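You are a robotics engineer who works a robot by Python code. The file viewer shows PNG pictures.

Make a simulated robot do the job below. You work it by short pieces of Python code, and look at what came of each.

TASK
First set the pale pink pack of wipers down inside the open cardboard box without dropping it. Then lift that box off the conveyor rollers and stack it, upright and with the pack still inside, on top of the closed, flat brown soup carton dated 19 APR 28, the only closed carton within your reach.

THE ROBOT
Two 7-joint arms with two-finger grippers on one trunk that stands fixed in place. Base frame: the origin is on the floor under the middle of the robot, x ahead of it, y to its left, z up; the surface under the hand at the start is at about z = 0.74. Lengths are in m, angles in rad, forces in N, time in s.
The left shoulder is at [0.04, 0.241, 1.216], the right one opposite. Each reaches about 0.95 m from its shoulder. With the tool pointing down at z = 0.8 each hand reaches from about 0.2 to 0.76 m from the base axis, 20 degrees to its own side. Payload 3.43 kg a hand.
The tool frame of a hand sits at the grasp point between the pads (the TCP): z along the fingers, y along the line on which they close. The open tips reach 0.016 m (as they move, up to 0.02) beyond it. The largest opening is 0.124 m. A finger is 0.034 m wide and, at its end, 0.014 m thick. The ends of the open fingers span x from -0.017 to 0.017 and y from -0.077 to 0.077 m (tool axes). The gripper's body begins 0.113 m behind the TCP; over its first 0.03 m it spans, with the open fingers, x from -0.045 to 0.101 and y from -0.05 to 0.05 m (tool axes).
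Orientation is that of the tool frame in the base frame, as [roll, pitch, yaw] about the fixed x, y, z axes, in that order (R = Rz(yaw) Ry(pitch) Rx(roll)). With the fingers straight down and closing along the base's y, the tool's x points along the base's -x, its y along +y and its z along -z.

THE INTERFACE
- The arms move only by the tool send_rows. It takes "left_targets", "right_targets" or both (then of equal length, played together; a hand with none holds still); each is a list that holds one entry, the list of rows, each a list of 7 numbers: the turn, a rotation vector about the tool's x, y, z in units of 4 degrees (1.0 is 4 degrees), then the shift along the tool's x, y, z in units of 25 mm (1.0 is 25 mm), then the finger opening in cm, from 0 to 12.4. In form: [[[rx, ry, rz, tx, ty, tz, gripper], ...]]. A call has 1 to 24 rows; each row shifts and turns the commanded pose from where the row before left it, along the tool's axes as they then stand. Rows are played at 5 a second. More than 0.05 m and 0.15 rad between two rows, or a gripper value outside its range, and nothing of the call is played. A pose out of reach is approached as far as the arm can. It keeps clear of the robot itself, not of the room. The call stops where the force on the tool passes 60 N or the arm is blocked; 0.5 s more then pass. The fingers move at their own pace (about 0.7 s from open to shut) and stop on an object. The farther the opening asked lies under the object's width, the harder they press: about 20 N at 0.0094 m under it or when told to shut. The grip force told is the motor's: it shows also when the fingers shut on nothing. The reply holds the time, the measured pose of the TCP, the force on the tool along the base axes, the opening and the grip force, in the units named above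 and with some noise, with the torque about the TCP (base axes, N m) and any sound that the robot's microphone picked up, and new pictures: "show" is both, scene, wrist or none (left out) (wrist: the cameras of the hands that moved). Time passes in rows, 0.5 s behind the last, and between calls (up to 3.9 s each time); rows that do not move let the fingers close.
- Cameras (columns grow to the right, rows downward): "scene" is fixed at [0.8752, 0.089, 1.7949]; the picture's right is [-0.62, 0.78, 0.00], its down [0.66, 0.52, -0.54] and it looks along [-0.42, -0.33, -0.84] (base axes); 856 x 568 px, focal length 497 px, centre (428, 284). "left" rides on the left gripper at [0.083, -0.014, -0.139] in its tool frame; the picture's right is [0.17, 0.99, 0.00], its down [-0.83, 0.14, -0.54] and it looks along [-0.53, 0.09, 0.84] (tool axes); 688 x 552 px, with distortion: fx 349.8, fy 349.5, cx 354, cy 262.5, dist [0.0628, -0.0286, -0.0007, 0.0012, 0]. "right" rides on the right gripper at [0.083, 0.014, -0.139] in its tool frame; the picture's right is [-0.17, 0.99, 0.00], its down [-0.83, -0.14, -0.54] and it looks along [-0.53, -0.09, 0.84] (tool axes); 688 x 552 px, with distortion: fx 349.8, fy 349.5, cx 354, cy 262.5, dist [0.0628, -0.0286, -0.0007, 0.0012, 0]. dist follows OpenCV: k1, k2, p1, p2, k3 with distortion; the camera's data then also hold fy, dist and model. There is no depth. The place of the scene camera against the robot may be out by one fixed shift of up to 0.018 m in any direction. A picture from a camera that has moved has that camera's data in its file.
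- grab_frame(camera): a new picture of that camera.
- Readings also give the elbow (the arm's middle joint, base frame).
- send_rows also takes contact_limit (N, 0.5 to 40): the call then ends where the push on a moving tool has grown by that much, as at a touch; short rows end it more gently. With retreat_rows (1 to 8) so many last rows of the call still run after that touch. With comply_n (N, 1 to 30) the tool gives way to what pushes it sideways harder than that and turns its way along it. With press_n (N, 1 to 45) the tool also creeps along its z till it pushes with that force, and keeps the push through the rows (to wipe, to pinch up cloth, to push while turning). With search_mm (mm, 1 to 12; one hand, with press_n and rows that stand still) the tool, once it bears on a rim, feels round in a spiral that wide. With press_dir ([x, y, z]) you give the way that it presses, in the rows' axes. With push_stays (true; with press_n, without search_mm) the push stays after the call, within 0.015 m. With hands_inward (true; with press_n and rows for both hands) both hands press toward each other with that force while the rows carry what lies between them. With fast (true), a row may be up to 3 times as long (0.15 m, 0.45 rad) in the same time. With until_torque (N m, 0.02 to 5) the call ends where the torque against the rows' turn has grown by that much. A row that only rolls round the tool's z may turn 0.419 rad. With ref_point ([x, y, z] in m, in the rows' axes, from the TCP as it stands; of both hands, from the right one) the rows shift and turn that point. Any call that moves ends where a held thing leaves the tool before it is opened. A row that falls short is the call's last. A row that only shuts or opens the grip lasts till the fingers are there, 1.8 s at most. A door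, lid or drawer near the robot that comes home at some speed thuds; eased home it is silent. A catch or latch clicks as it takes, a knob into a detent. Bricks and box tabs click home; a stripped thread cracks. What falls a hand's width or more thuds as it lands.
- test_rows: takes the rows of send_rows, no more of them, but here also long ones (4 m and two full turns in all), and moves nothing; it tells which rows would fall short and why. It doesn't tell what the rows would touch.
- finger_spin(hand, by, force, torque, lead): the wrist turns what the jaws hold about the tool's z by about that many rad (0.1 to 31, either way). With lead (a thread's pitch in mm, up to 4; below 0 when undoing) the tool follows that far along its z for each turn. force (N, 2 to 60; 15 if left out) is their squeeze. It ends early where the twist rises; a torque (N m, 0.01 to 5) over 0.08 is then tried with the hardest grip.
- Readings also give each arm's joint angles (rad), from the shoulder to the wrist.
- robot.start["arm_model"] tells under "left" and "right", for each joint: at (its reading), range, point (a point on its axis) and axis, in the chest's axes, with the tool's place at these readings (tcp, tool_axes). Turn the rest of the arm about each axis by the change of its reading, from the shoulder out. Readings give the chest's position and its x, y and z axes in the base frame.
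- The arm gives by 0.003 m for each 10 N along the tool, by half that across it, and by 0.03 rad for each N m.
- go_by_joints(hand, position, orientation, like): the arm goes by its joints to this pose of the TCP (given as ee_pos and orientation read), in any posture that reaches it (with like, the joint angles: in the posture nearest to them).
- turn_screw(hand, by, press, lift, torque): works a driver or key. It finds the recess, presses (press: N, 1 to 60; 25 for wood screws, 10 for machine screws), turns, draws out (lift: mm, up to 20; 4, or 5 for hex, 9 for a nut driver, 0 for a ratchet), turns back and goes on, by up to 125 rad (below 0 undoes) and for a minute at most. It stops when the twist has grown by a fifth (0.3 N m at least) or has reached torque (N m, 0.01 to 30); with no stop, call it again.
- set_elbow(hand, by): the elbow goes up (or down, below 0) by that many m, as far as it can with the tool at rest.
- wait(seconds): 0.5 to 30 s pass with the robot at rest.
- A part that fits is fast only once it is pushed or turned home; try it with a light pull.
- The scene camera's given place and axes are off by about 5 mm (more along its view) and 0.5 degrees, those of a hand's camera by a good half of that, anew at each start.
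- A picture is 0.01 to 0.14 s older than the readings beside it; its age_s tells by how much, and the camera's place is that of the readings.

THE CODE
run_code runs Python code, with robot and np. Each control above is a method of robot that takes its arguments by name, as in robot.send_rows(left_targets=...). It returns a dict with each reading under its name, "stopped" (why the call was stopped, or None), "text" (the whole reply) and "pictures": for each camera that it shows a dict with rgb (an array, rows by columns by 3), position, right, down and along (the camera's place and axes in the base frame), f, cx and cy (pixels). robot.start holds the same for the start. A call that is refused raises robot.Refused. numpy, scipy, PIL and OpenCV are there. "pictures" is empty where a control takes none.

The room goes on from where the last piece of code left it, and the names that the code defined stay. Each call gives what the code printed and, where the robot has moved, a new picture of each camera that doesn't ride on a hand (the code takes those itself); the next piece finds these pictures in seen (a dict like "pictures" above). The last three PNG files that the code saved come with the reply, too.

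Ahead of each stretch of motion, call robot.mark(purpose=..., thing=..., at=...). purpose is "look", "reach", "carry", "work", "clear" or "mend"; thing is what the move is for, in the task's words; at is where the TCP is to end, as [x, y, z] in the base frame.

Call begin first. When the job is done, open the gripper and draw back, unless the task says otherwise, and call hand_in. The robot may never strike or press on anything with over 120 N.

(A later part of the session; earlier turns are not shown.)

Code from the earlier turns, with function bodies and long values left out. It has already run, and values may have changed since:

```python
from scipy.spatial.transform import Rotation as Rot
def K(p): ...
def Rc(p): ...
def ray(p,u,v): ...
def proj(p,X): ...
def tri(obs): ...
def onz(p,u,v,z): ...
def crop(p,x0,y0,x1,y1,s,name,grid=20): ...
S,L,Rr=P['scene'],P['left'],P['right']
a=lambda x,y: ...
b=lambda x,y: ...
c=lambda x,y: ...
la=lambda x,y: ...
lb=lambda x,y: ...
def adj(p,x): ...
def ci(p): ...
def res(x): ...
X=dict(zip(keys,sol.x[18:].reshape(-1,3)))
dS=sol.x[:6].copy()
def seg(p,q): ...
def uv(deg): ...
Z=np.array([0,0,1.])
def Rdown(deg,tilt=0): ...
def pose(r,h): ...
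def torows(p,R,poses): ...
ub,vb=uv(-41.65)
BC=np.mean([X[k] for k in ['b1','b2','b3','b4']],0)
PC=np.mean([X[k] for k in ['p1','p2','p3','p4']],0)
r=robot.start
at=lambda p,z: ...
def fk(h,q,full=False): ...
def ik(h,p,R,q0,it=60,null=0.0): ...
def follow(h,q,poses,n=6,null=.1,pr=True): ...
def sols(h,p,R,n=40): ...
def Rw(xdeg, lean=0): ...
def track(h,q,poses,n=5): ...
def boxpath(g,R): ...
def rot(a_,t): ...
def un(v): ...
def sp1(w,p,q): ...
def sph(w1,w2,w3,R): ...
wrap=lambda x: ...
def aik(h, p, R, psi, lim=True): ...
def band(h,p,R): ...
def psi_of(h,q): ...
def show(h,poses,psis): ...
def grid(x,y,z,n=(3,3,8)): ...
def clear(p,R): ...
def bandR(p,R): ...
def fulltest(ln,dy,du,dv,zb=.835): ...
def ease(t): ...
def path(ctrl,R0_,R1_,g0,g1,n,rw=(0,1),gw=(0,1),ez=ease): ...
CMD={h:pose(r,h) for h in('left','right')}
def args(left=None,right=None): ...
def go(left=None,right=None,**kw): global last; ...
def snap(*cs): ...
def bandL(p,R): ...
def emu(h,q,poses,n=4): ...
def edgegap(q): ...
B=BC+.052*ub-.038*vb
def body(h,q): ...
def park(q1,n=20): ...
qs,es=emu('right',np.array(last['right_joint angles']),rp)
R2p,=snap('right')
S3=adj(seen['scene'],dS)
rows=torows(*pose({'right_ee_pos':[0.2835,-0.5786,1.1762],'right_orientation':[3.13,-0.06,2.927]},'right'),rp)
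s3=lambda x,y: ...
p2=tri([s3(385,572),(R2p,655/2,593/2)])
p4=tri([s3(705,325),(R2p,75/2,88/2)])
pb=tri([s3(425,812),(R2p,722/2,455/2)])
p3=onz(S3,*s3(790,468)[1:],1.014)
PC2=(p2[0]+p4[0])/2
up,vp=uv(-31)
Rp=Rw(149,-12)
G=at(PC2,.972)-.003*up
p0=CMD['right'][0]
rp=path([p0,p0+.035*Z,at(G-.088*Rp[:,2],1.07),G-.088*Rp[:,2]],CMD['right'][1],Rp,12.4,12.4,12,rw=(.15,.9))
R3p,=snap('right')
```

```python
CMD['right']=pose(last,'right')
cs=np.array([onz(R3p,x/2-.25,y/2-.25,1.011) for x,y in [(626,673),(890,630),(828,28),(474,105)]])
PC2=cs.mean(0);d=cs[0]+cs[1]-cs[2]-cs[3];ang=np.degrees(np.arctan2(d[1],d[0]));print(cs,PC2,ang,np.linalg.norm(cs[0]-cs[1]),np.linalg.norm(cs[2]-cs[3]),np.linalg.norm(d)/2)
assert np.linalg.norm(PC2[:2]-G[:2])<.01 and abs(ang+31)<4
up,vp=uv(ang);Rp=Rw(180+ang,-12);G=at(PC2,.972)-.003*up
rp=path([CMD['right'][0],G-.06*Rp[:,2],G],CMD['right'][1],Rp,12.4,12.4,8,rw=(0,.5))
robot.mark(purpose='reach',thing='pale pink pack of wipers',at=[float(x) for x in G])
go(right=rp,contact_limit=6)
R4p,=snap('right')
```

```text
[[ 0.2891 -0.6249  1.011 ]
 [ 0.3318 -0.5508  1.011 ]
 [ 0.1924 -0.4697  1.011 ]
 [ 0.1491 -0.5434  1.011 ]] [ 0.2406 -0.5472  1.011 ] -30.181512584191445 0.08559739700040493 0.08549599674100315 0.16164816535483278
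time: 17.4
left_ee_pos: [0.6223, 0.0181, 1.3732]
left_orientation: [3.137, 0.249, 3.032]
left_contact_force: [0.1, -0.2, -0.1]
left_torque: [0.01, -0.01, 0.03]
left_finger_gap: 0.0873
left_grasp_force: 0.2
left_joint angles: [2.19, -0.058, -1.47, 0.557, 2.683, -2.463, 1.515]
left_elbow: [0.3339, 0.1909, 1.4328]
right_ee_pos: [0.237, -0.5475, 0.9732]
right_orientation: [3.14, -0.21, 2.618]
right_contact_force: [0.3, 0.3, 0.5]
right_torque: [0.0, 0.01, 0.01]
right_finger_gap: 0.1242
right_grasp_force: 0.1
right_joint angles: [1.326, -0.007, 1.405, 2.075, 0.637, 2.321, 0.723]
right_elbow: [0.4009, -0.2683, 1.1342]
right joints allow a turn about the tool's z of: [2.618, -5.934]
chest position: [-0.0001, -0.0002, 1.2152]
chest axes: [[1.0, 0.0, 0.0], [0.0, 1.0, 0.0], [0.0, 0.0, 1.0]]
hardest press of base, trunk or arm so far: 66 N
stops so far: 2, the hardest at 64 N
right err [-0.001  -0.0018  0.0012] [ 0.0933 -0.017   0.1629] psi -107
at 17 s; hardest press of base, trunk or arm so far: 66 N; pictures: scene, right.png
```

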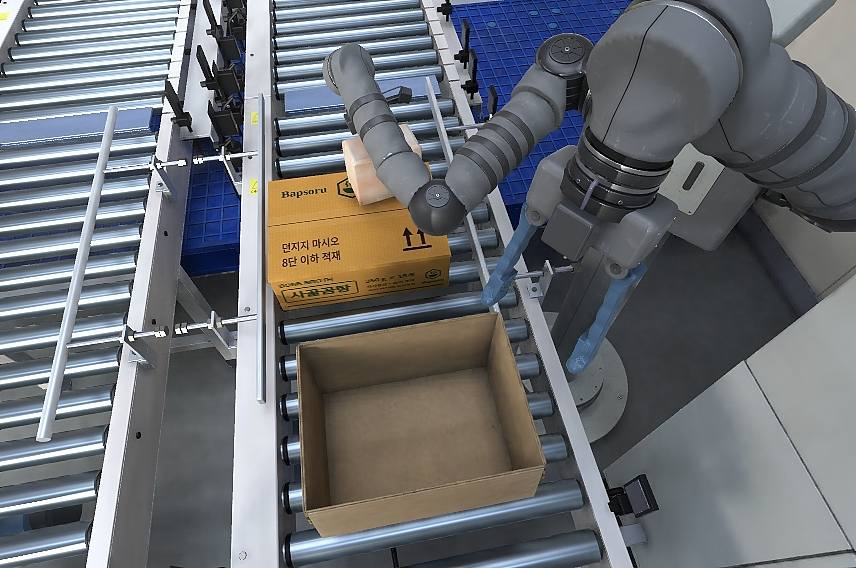

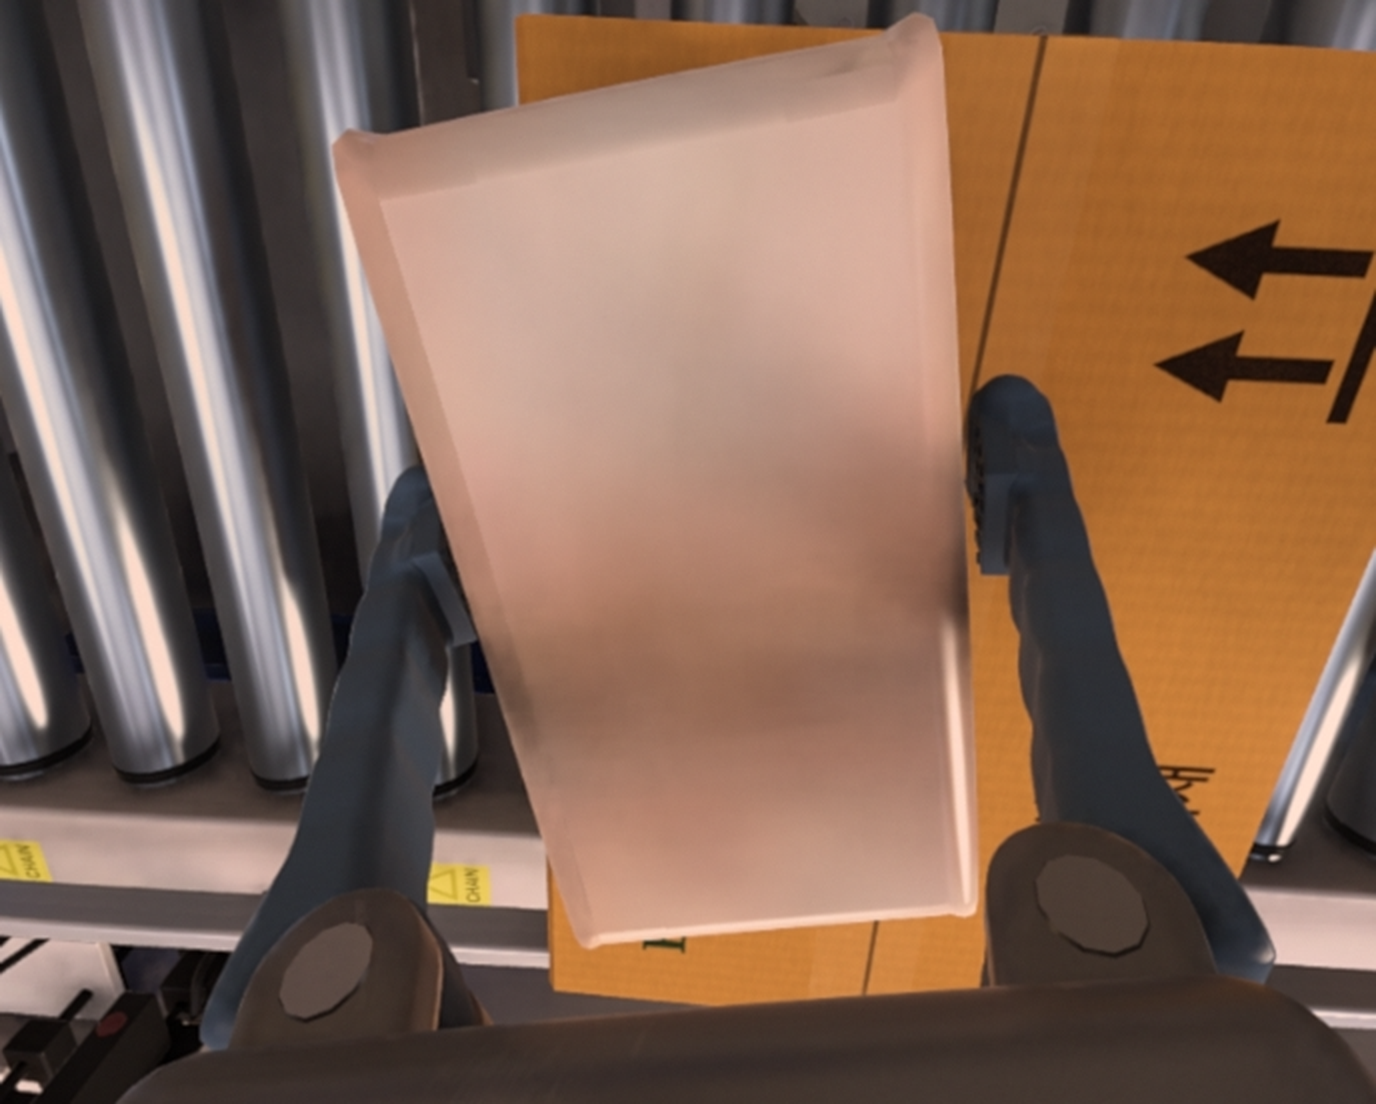

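```python
robot.mark(purpose='reach',thing='pale pink pack of wipers',at=[float(x) for x in G])
go(right=[CMD['right']+(6.5,)])
def rel(p): return np.array([(p-BC)@ub,(p-BC)@vb,p[2]])
def box(du,dv,z): return at(BC+du*ub+dv*vb,z)
print(rel(G))
R1=Rw(138.35+5,-12);B=box(.05,-.04,1.11)
for n in (22,24):
  for ctrl in ([G,G+.06*Z,box(.0,-.36,1.11),box(.06,-.17,1.113),B],[G,G+.05*Z,box(.04,-.38,1.10),box(.08,-.2,1.115),B]):
    rp=path(ctrl,CMD['right'][1],R1,6.5,6.5,n,rw=(.15,.9))
    qs,es=emu('right',np.array(last['right_joint angles']),rp+[(at(B,.97),R1),(at(B,.84),R1)])
    print(robot.test_rows(**args(right=rp))['text'],es.max())
for (p,*_),q in zip(rp+[(at(B,.97),R1),(at(B,.84),R1)],qs): print(np.round(rel(p),3),np.round(q,2),np.round(fk('right',q,True)[2][3],2))
```

```text
time: 18.7
left_ee_pos: [0.6223, 0.0181, 1.3732]
left_orientation: [3.137, 0.249, 3.032]
left_contact_force: [1.1, -0.3, -0.1]
left_mean force: [0.02, -0.07, 0.27]
left_torque: [0.03, 0.0, -0.02]
left_finger_gap: 0.0873
left_grasp_force: 0.0
left_joint angles: [2.19, -0.058, -1.47, 0.557, 2.683, -2.463, 1.515]
left_elbow: [0.3339, 0.1909, 1.4328]
right_ee_pos: [0.2371, -0.5474, 0.9731]
right_orientation: [-3.141, -0.21, 2.618]
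right_contact_force: [-0.8, -0.8, -0.1]
right_mean force: [-0.09, -0.12, 0.18]
right_torque: [0.0, 0.03, 0.02]
right_finger_gap: 0.113
right_grasp_force: 19.9
right_joint angles: [1.326, -0.009, 1.405, 2.077, 0.637, 2.321, 0.723]
right_elbow: [0.4009, -0.2683, 1.1342]
right joints allow a turn about the tool's z of: [2.618, -5.934]
chest position: [-0.0001, -0.0002, 1.2152]
chest axes: [[1.0, 0.0, 0.0], [0.0, 1.0, 0.0], [0.0, 0.0, 1.0]]
hardest press of base, trunk or arm so far: 66 N
stops so far: 2, the hardest at 64 N
right err [-0.0009 -0.0017  0.0011] [-0.0126  0.0444  0.1889] psi -107
[-0.0319 -0.6027  0.972 ]
every row is in reach 0.036445401472265555
every row is in reach 0.01065490937463276
every row is in reach 0.036617613120972864
every row is in reach 0.010643248258507872
[-0.032 -0.603  0.975] [ 1.33 -0.01  1.4   2.08  0.63  2.32  0.73] [ 0.4  -0.27  1.13]
[-0.031 -0.601  0.984] [ 1.36 -0.01  1.39  2.08  0.61  2.32  0.73] [ 0.4  -0.27  1.14]
[-0.03  -0.595  0.997] [ 1.39 -0.02  1.37  2.07  0.57  2.32  0.73] [ 0.4  -0.26  1.15]
[-0.026 -0.583  1.012] [ 1.42 -0.05  1.35  2.06  0.52  2.33  0.75] [ 0.4  -0.25  1.17]
[-0.02  -0.565  1.026] [ 1.46 -0.08  1.33  2.05  0.47  2.35  0.79] [ 0.41 -0.24  1.18]
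[-0.013 -0.543  1.04 ] [ 1.49 -0.13  1.31  2.02  0.43  2.38  0.83] [ 0.41 -0.22  1.19]
[-0.004 -0.516  1.052] [ 1.52 -0.18  1.3   1.99  0.38  2.42  0.89] [ 0.41 -0.21  1.2 ]
[ 0.006 -0.486  1.063] [ 1.54 -0.23  1.29  1.94  0.33  2.47  0.95] [ 0.4  -0.19  1.21]
[ 0.016 -0.454  1.074] [ 1.56 -0.27  1.29  1.88  0.29  2.52  1.01] [ 0.4  -0.17  1.22]
[ 0.026 -0.419  1.084] [ 1.59 -0.31  1.29  1.81  0.25  2.58  1.08] [ 0.4  -0.16  1.23]
[ 0.036 -0.384  1.093] [ 1.61 -0.35  1.29  1.73  0.22  2.64  1.15] [ 0.39 -0.15  1.24]
[ 0.046 -0.347  1.1  ] [ 1.63 -0.37  1.3   1.64  0.19  2.7   1.22] [ 0.39 -0.14  1.24]
[ 0.056 -0.31   1.106] [ 1.63 -0.37  1.29  1.53  0.13  2.83  1.24] [ 0.39 -0.14  1.24]
[ 0.063 -0.272  1.109] [ 1.66 -0.37  1.33  1.41  0.16  2.83  1.38] [ 0.39 -0.14  1.25]
[ 0.067 -0.235  1.111] [ 1.68 -0.37  1.36  1.29  0.19  2.83  1.52] [ 0.39 -0.14  1.26]
[ 0.068 -0.2    1.112] [ 1.7  -0.37  1.38  1.17  0.23  2.83  1.65] [ 0.39 -0.14  1.27]
[ 0.067 -0.167  1.112] [ 1.7  -0.37  1.39  1.07  0.28  2.83  1.78] [ 0.39 -0.14  1.27]
[ 0.064 -0.136  1.112] [ 1.7  -0.37  1.39  0.97  0.33  2.83  1.89] [ 0.39 -0.14  1.27]
[ 0.061 -0.109  1.112] [ 1.7  -0.37  1.37  0.89  0.39  2.83  1.99] [ 0.39 -0.14  1.27]
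[ 0.058 -0.085  1.111] [ 1.69 -0.37  1.34  0.83  0.45  2.83  2.07] [ 0.39 -0.14  1.26]
[ 0.055 -0.066  1.111] [ 1.68 -0.36  1.31  0.74  0.51  2.83  2.15] [ 0.39 -0.14  1.26]
[ 0.052 -0.052  1.11 ] [ 1.68 -0.33  1.27  0.66  0.58  2.83  2.23] [ 0.39 -0.15  1.26]
[ 0.051 -0.043  1.11 ] [ 1.67 -0.31  1.23  0.6   0.64  2.83  2.28] [ 0.39 -0.16  1.26]
[ 0.05 -0.04  1.11] [ 1.67 -0.3   1.21  0.57  0.67  2.83  2.3 ] [ 0.4  -0.16  1.26]
[ 0.05 -0.04  0.97] [ 1.38 -0.35  1.02  0.74  1.12  2.53  2.5 ] [ 0.39 -0.14  1.16]
[ 0.05 -0.04  0.84] [ 1.23 -0.28  1.02  0.57  1.48  2.13  2.84] [ 0.38 -0.17  1.11]
at 19 s; hardest press of base, trunk or arm so far: 66 N; pictures: scene
```

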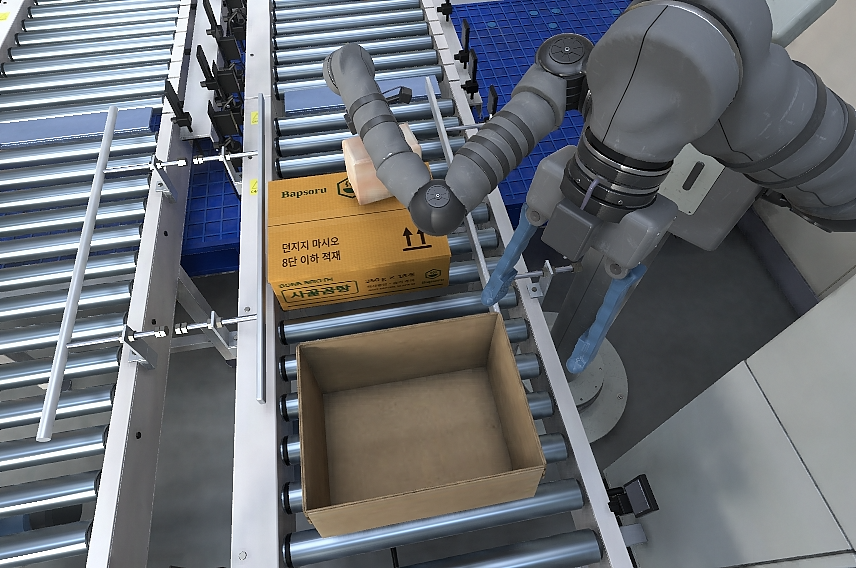

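```python
R5p,=snap('right')
crop(R5p,160,170,560,400,4,'a.png')
for k,(o3,o4) in dict(p1=((626,673),(586,948)),p2=((890,630),(976,915)),p3=((828,28),(932,14)),p4=((474,105),(335,135))).items():
    print(k,tri([(R3p,o3[0]/2,o3[1]/2),(R4p,o4[0]/2,o4[1]/2)]))
```

```text
p1 (array([ 0.2876, -0.623 ,  1.015 ]), [0.0002, 0.0002])
p2 (array([ 0.3297, -0.5506,  1.0147]), [0.0004, 0.0004])
p3 (array([ 0.1899, -0.4639,  0.9911]), [0.0008, 0.0008])
p4 (array([ 0.1513, -0.5423,  1.019 ]), [0.0005, 0.0005])
at 19 s; hardest press of base, trunk or arm so far: 66 N; pictures: right.png, a.png
```

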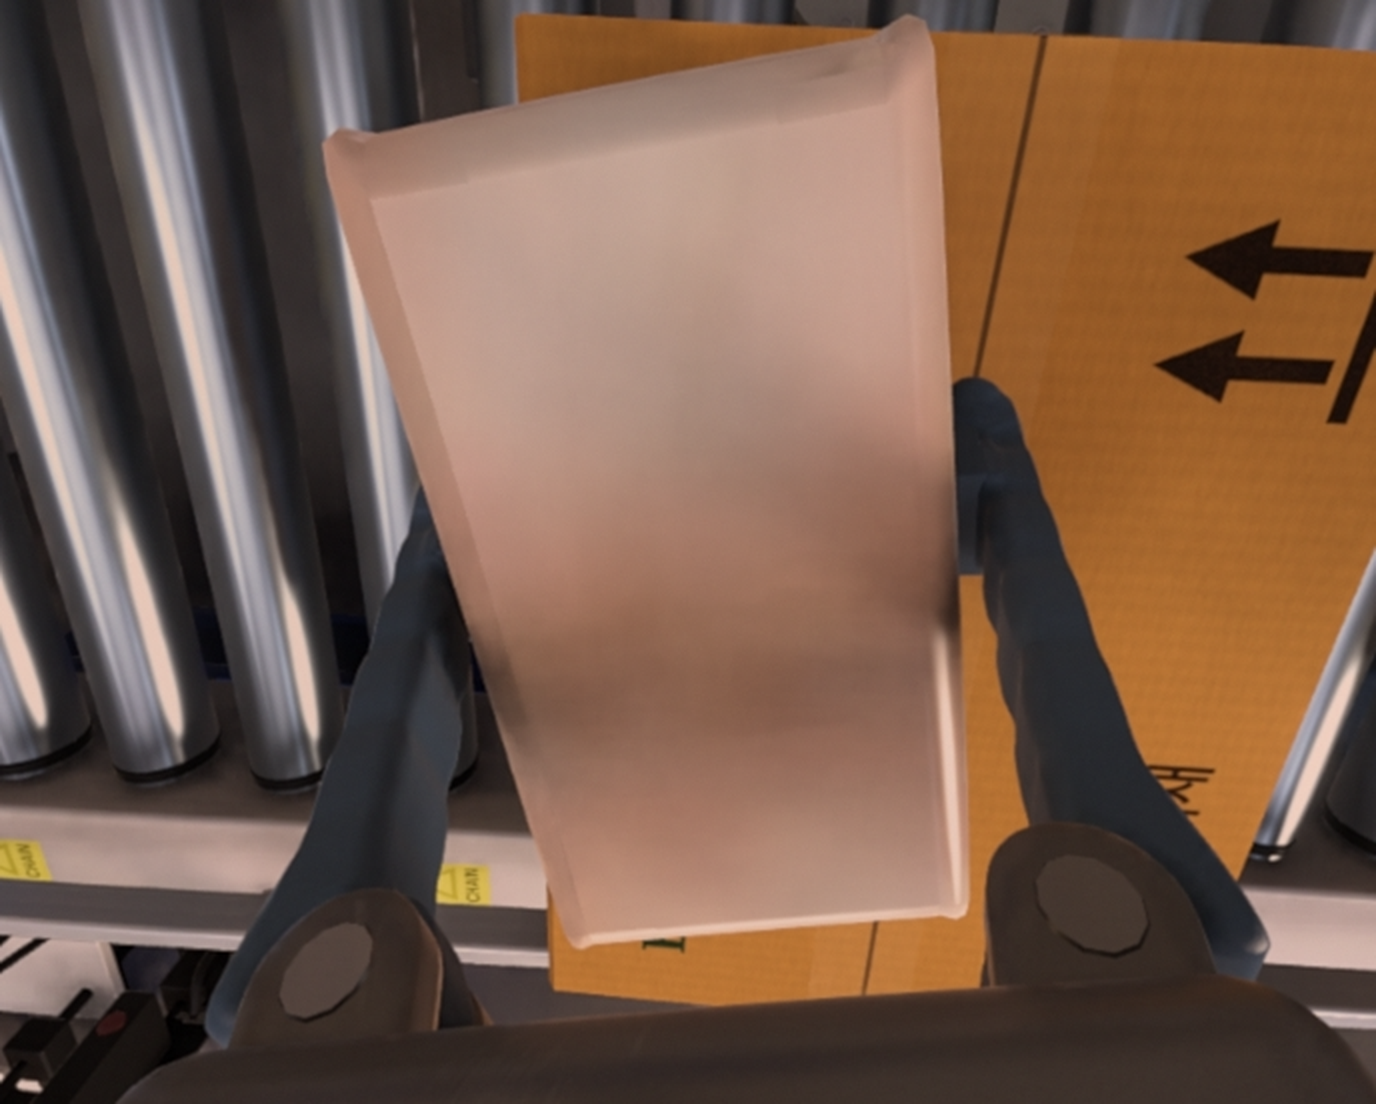

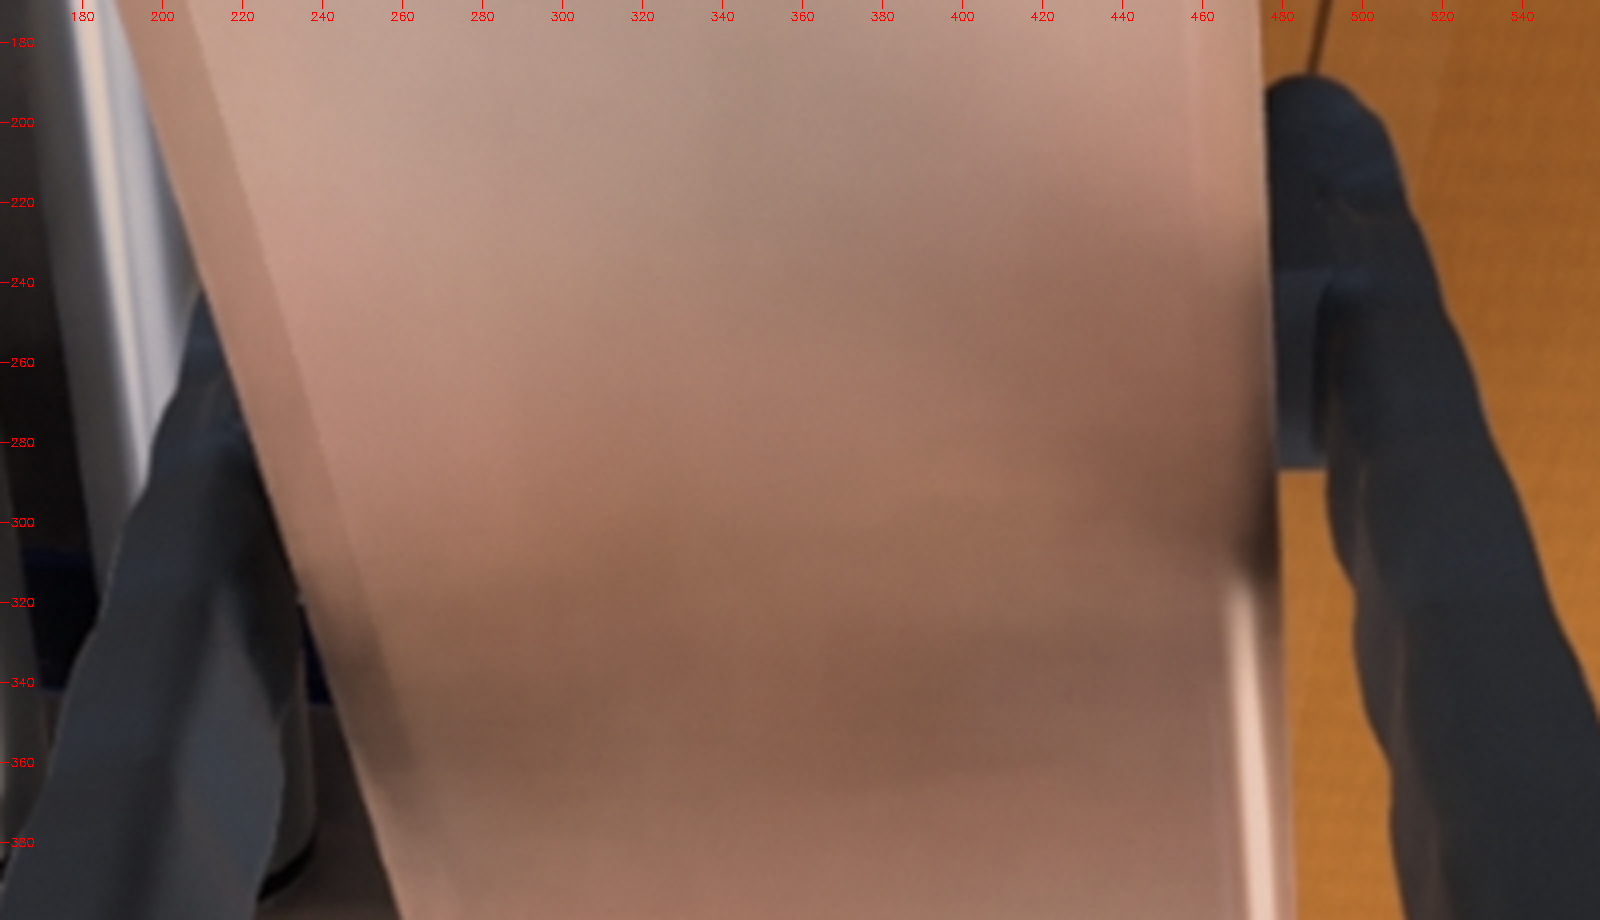

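```python
def toolcam(p,pos,eul):
    R=Rot.from_euler('xyz',eul).as_matrix();return dict(p,position=R.T@(p['position']-np.array(pos)),right=R.T@p['right'],down=R.T@p['down'],along=R.T@p['along'])
TC=toolcam(Rr,r['right_ee_pos'],r['right_orientation'])
def onx(p,u,v,x):
    o,d=ray(p,u,v);return o+d*(x-o[0])/d[0]
crop(R3p,170,215,270,345,8,'a.png',10);crop(R3p,460,175,560,305,8,'b.png',10)
for u_,v_,x in [(490,238,.017),(490,287,-.017),(219,277,.017),(239,319,-.017),(505,187,.008),(212,232,.008),(546,452,.015),(164,486,.015)]: print(onx(TC,u_,v_,x))
```

```text
[ 0.017   0.0491 -0.0335]
[-0.017   0.0554 -0.0178]
[ 0.017  -0.0483 -0.0335]
[-0.017  -0.0574 -0.0172]
[0.008  0.0755 0.0267]
[ 0.008  -0.0764  0.0277]
[ 0.015   0.0359 -0.1045]
[ 0.015  -0.0358 -0.1044]
at 19 s; hardest press of base, trunk or arm so far: 66 N; pictures: a.png, b.png
```

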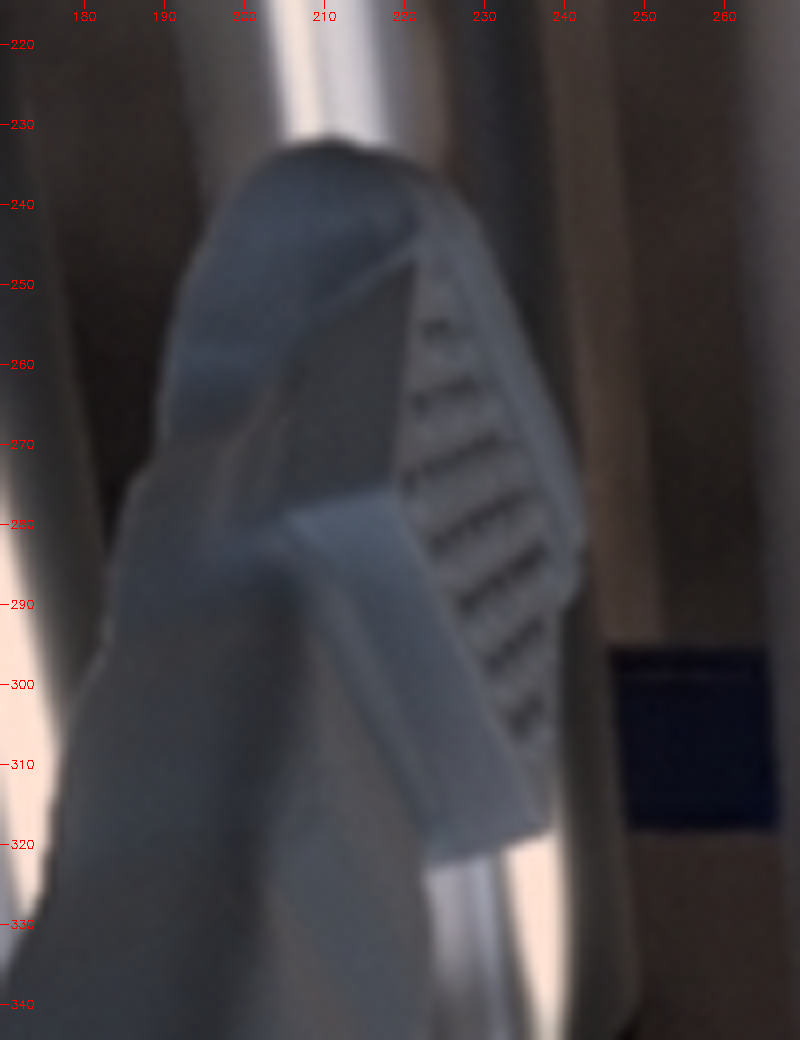

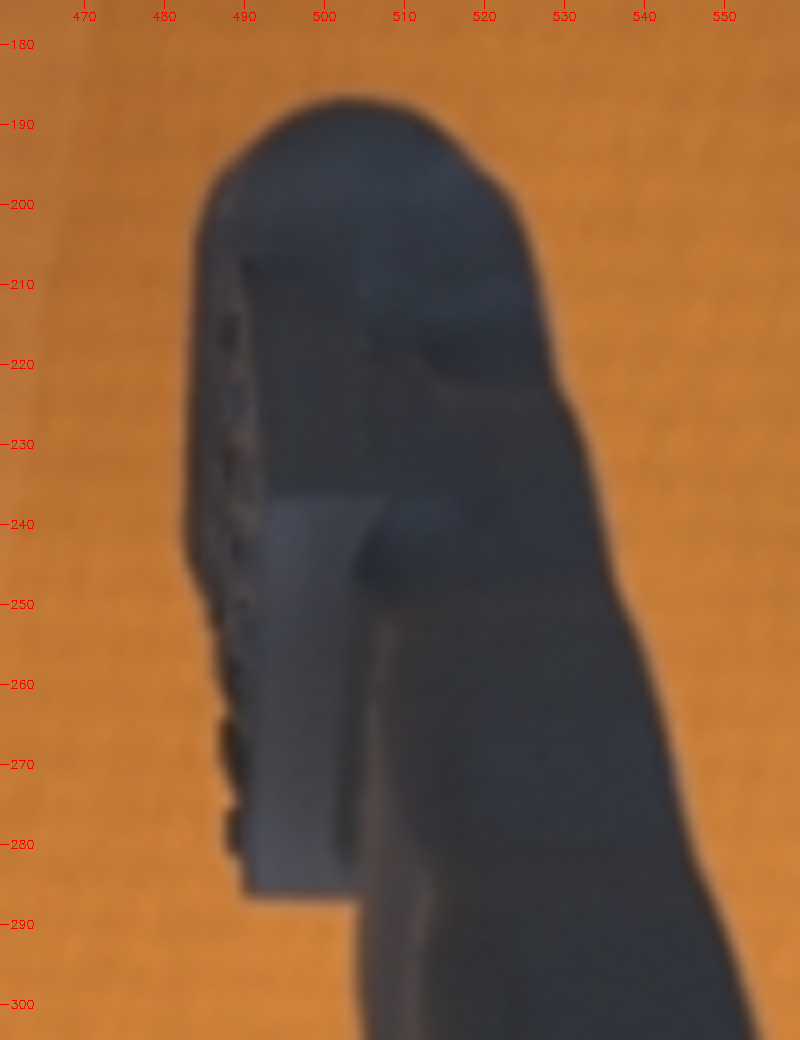

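```python
R1=Rw(138.35+4,-12);B=box(.05,-.038,1.11)
rp=path([G,G+.06*Z,box(.07,-.39,1.10),box(.11,-.2,1.117),B],CMD['right'][1],R1,6.5,6.5,24,rw=(.15,.9))
qs,es=emu('right',np.array(last['right_joint angles']),rp);print(es.max(),qs[:,1].min(),qs[:,5].max())
robot.mark(purpose='carry',thing='pale pink pack of wipers',at=[float(x) for x in at(B,.845)])
go(right=rp)
R6p,L6=snap('right','left')
```

```text
0.0001916568742403204 -0.34779933313309996 2.8323400000000003
time: 24.0
left_ee_pos: [0.6225, 0.0181, 1.3731]
left_orientation: [3.137, 0.249, 3.032]
left_contact_force: [0.7, -0.6, 0.2]
left_torque: [-0.02, 0.01, -0.02]
left_finger_gap: 0.0873
left_grasp_force: 0.1
left_joint angles: [2.19, -0.058, -1.47, 0.557, 2.683, -2.463, 1.515]
left_elbow: [0.3339, 0.1909, 1.4328]
right_ee_pos: [0.6719, -0.1778, 1.1116]
right_orientation: [-3.14, -0.21, 2.489]
right_contact_force: [0.1, -0.2, -2.2]
right_torque: [0.02, 0.0, 0.01]
right_finger_gap: 0.113
right_grasp_force: 19.0
right_joint angles: [1.759, -0.333, 1.536, 0.599, 0.579, 2.585, 2.494]
right_elbow: [0.3908, -0.1535, 1.2851]
right joints allow a turn about the tool's z of: [0.698, -5.934]
chest position: [-0.0, -0.0002, 1.2152]
chest axes: [[1.0, 0.0, -0.0001], [0.0, 1.0, 0.0], [0.0001, 0.0, 1.0]]
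hardest press of base, trunk or arm so far: 66 N
stops so far: 2, the hardest at 64 N
right err [-0.0026  0.0004  0.0016] [-0.0512  0.0798  0.2782] psi -92
at 24 s; hardest press of base, trunk or arm so far: 66 N; pictures: scene, right.png, left.png
```

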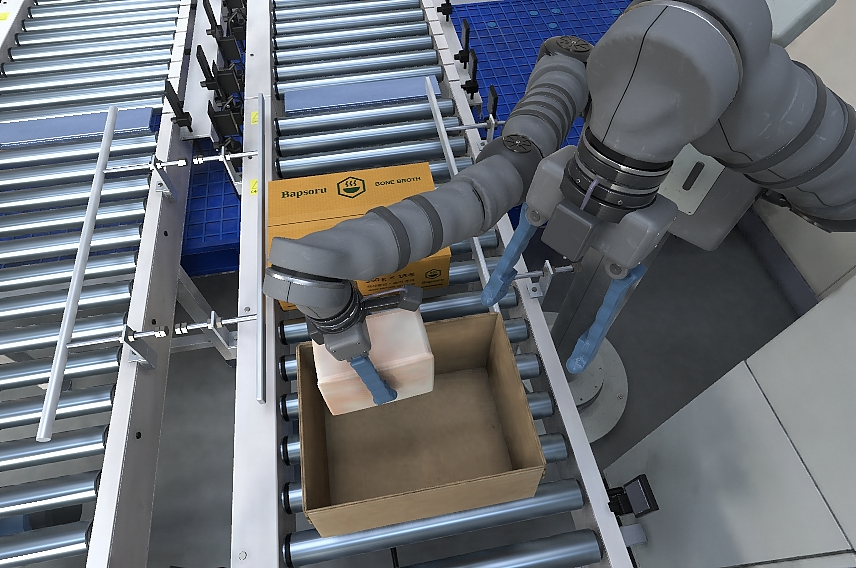

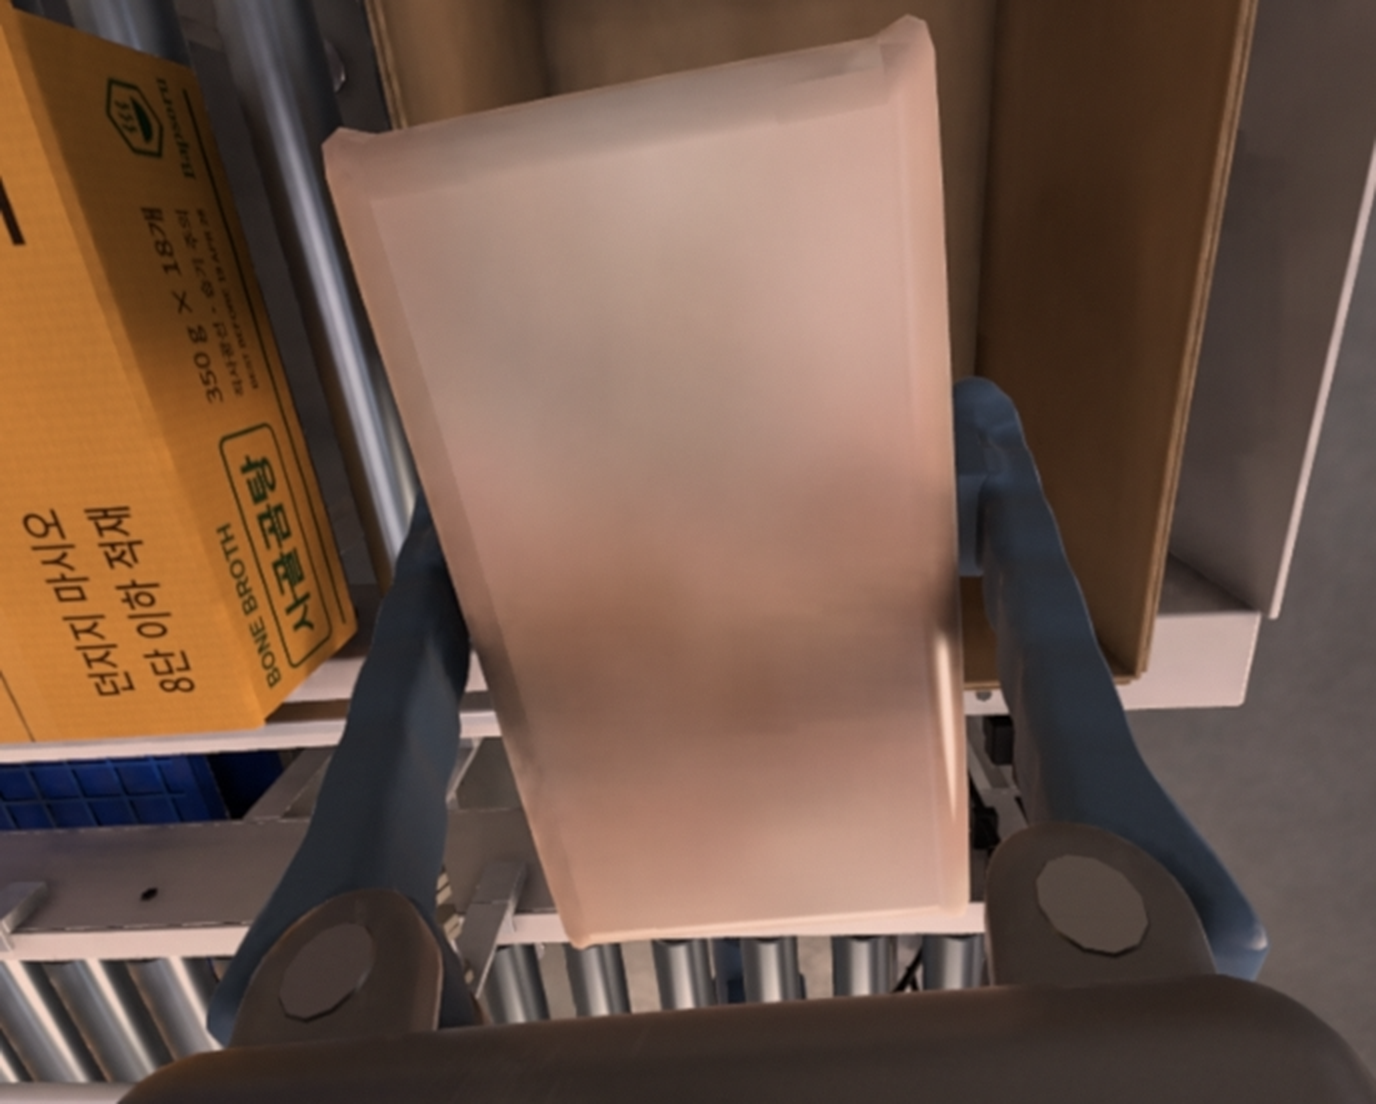

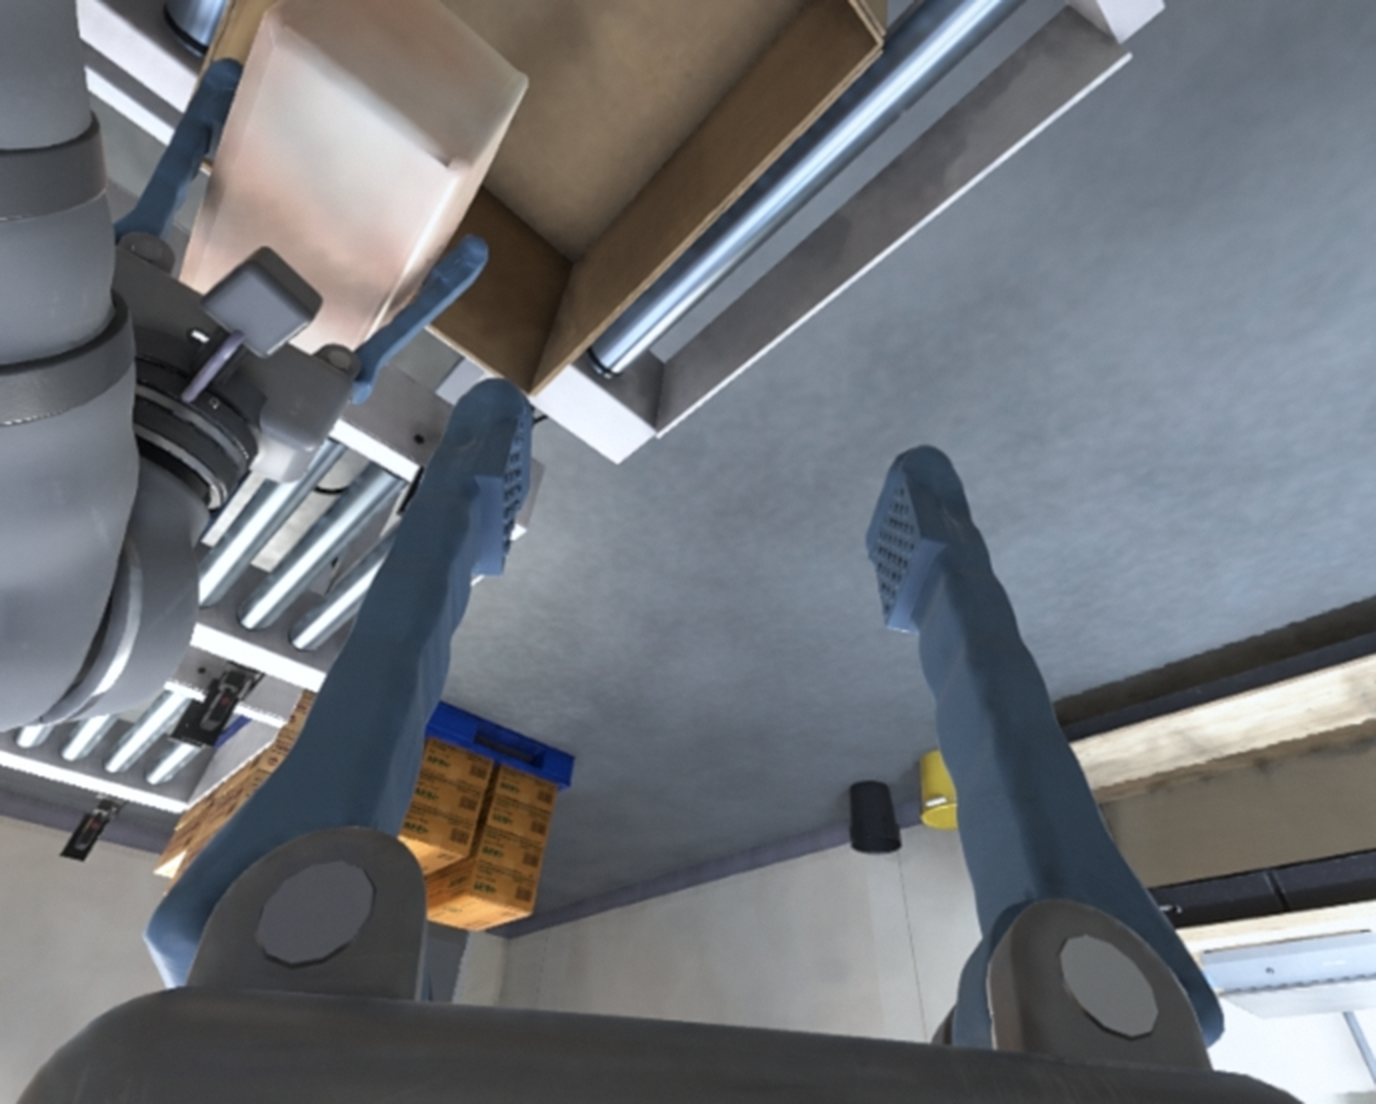

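```python
for x,y in [(377,2),(400,125),(1250,2),(1143,675),(975,682)]: print(rel(onz(R6p,x/2-.25,y/2-.25,.9845)))
CMD['right']=pose(last,'right')
rp=path([CMD['right'][0],at(B,.868)],CMD['right'][1],R1,6.5,6.5,15)
qs,es=emu('right',np.array(last['right_joint angles']),rp+[(at(B,.832),R1)]);print(es.max(),qs[-1],fk('right',qs[-1],True)[2][[3,5]])
t=robot.test_rows(**args(right=rp+[(at(B,.832),R1,6.5)]))['text'];print(t);assert 'every' in t
go(right=rp)
R7p,L7=snap('right','left')
```

```text
[-0.095  -0.1431  0.9845]
[-0.0598 -0.1446  0.9845]
[-0.0662  0.1378  0.9845]
[0.184  0.137  0.9845]
[0.1837 0.065  0.9845]
0.0001785406776643797 [ 1.2592 -0.2791  1.1537  0.5324  1.4059  2.044   2.9015] [[ 0.3864 -0.1679  1.117 ]
 [ 0.7149 -0.2093  1.0716]]
every row is in reach
time: 27.3
left_ee_pos: [0.6225, 0.0181, 1.3731]
left_orientation: [3.137, 0.249, 3.032]
left_contact_force: [-0.2, -0.3, -0.1]
left_torque: [0.0, -0.01, -0.03]
left_finger_gap: 0.0873
left_grasp_force: 0.0
left_joint angles: [2.19, -0.058, -1.47, 0.557, 2.683, -2.463, 1.515]
left_elbow: [0.3339, 0.1909, 1.4328]
right_ee_pos: [0.6742, -0.1776, 0.8669]
right_orientation: [3.14, -0.21, 2.482]
right_contact_force: [-0.2, -0.3, -3.0]
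right_torque: [0.02, -0.03, 0.02]
right_finger_gap: 0.113
right_grasp_force: 19.9
right_joint angles: [1.375, -0.344, 1.452, 0.634, 1.126, 2.023, 2.838]
right_elbow: [0.3928, -0.1445, 1.151]
right joints allow a turn about the tool's z of: [0.175, -6.109]
chest position: [-0.0, -0.0002, 1.2152]
chest axes: [[1.0, 0.0, -0.0001], [0.0, 1.0, 0.0], [0.0001, 0.0, 1.0]]
hardest press of base, trunk or arm so far: 66 N
stops so far: 2, the hardest at 64 N
right err [-0.0003  0.0006 -0.0011] [ 0.0902 -0.0292 -0.1609] psi -96
at 27 s; hardest press of base, trunk or arm so far: 66 N; pictures: scene, right.png, left.png
```

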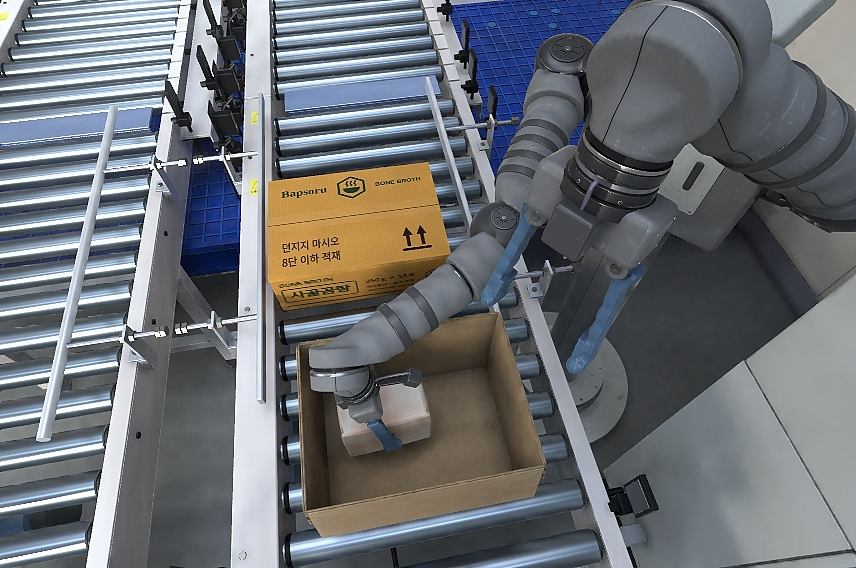

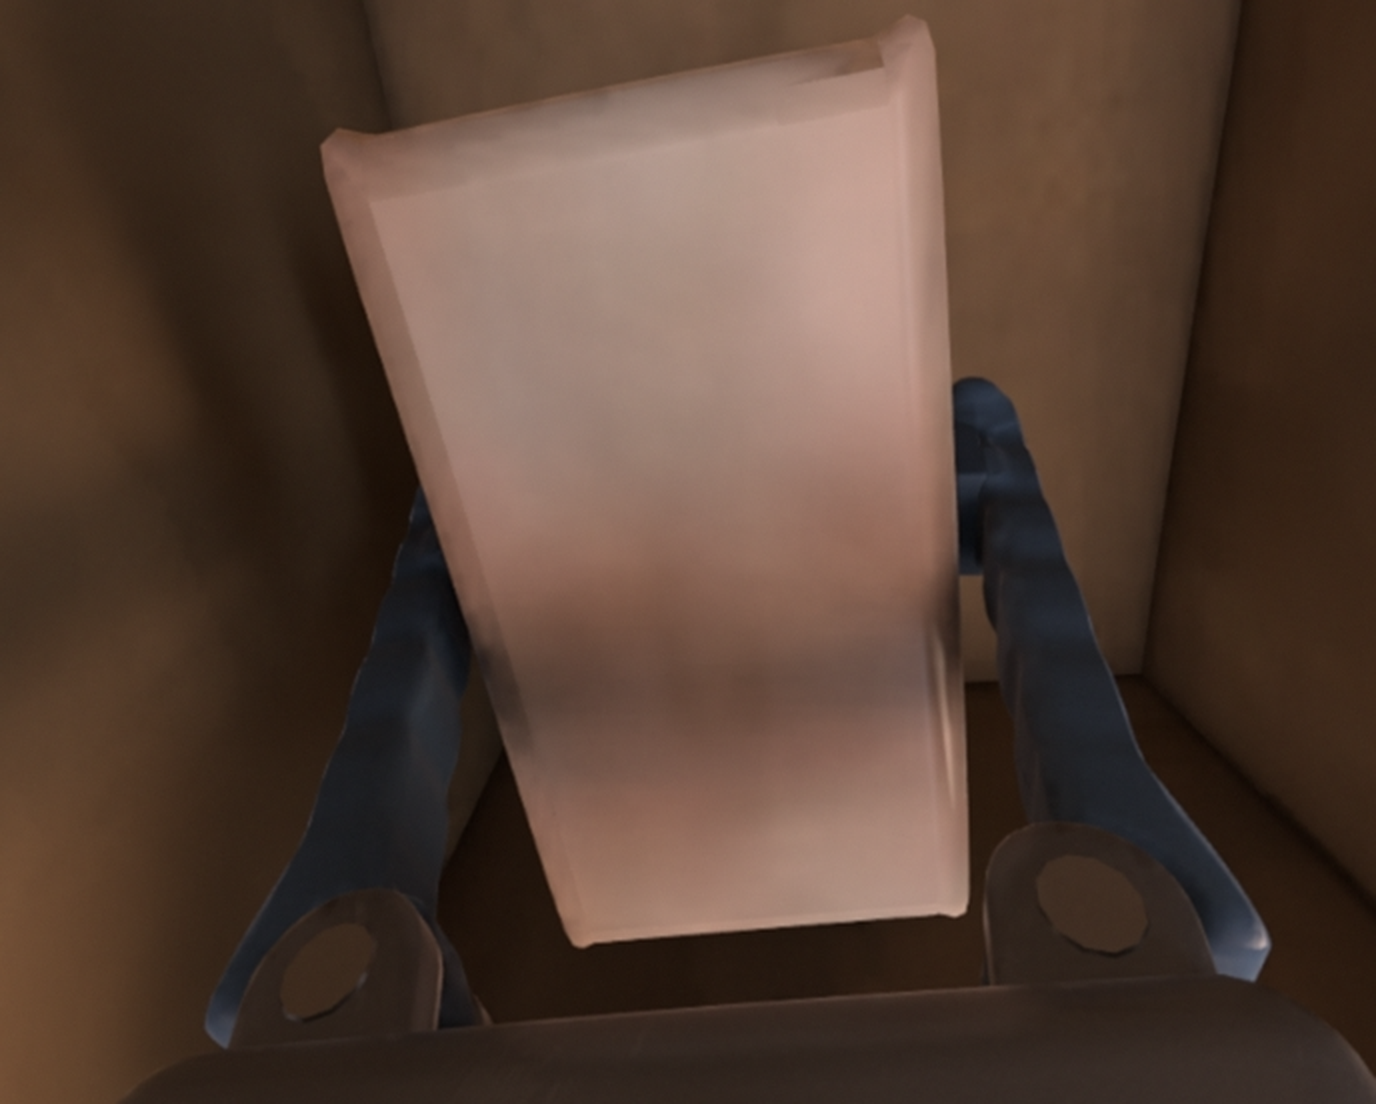

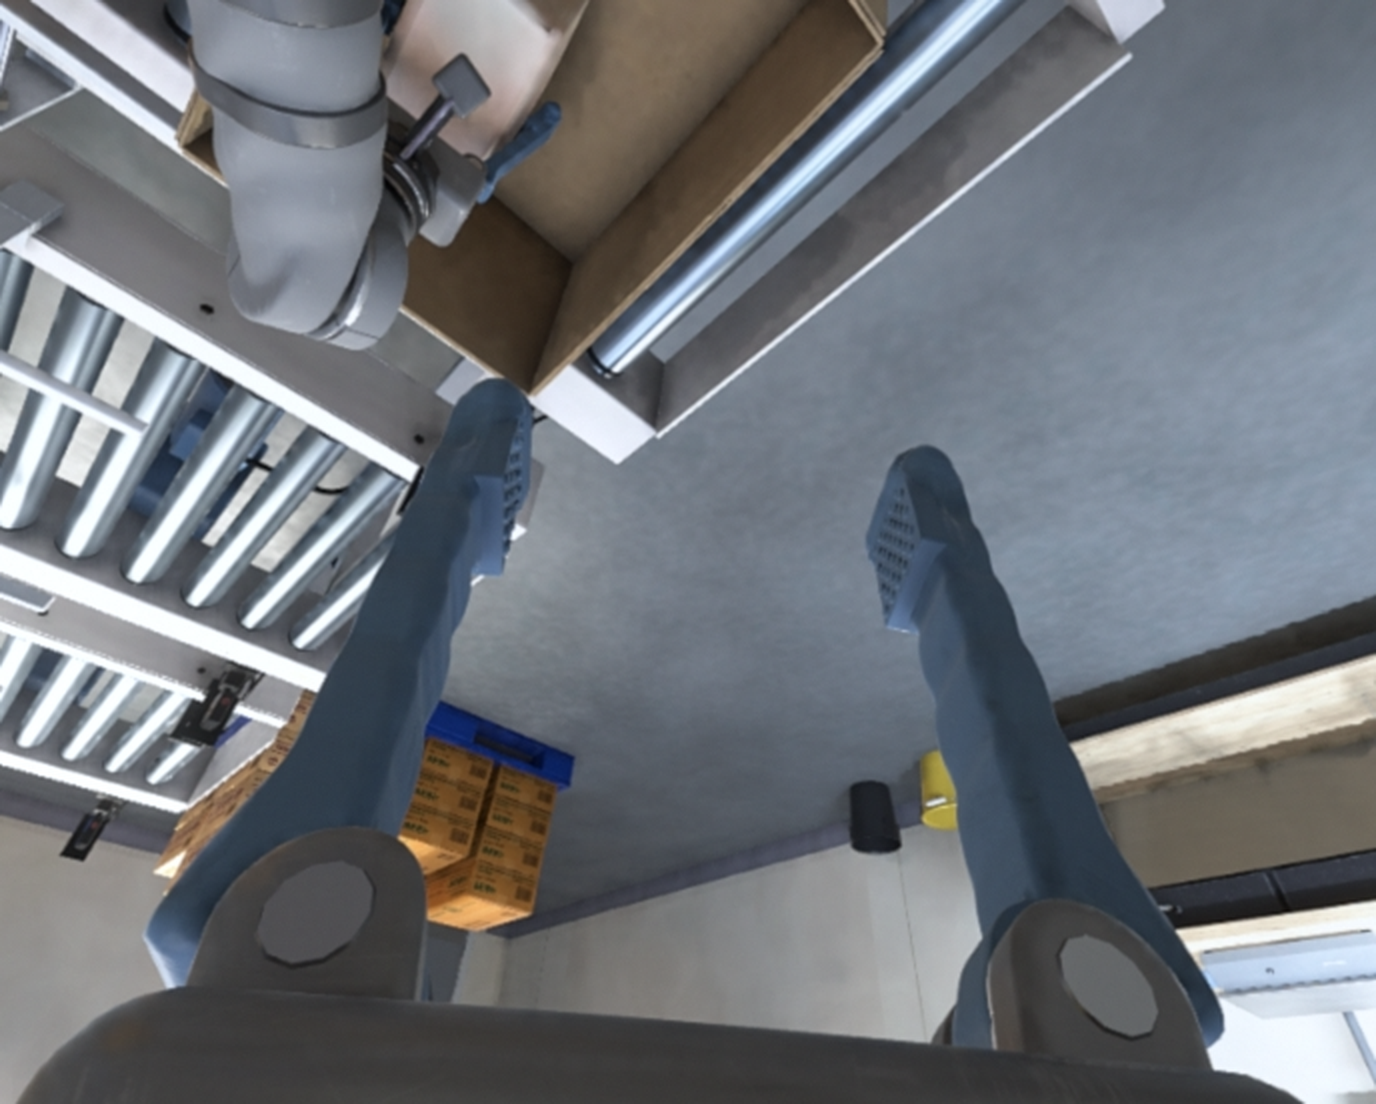

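```python
rp=path([CMD['right'][0],at(B,.833)],R1,R1,6.5,6.5,14,ez=lambda t:t)
go(right=rp,contact_limit=3)
R8p,=snap('right')
```

```text
time: 30.1
left_ee_pos: [0.6225, 0.0181, 1.3732]
left_orientation: [3.137, 0.249, 3.032]
left_contact_force: [-0.6, 0.3, -0.3]
left_torque: [0.01, 0.0, 0.01]
left_finger_gap: 0.0873
left_grasp_force: 0.0
left_joint angles: [2.19, -0.058, -1.47, 0.557, 2.683, -2.463, 1.515]
left_elbow: [0.3339, 0.1909, 1.4328]
right_ee_pos: [0.6754, -0.1786, 0.8463]
right_orientation: [-3.141, -0.203, 2.479]
right_contact_force: [-0.3, -0.1, -1.6]
right_torque: [0.0, -0.04, -0.01]
right_finger_gap: 0.113
right_grasp_force: 20.2
right_joint angles: [1.347, -0.33, 1.449, 0.599, 1.162, 1.969, 2.885]
right_elbow: [0.3885, -0.1505, 1.1377]
right joints allow a turn about the tool's z of: [0.0, -6.109]
chest position: [-0.0, -0.0002, 1.2152]
chest axes: [[1.0, 0.0, -0.0001], [0.0, 1.0, 0.0], [0.0001, 0.0, 1.0]]
hardest press of base, trunk or arm so far: 66 N
stops so far: 2, the hardest at 64 N
stopped in row 11 (right hand): the force on the tool changed by as much as was asked; the commanded pose now lies on the row's line, as far along as the tool got
right err [ 0.0009 -0.0004  0.0133] [-0.2524 -0.2711 -0.3068] psi -96
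at 30 s; hardest press of base, trunk or arm so far: 66 N; pictures: scene, right.png
```

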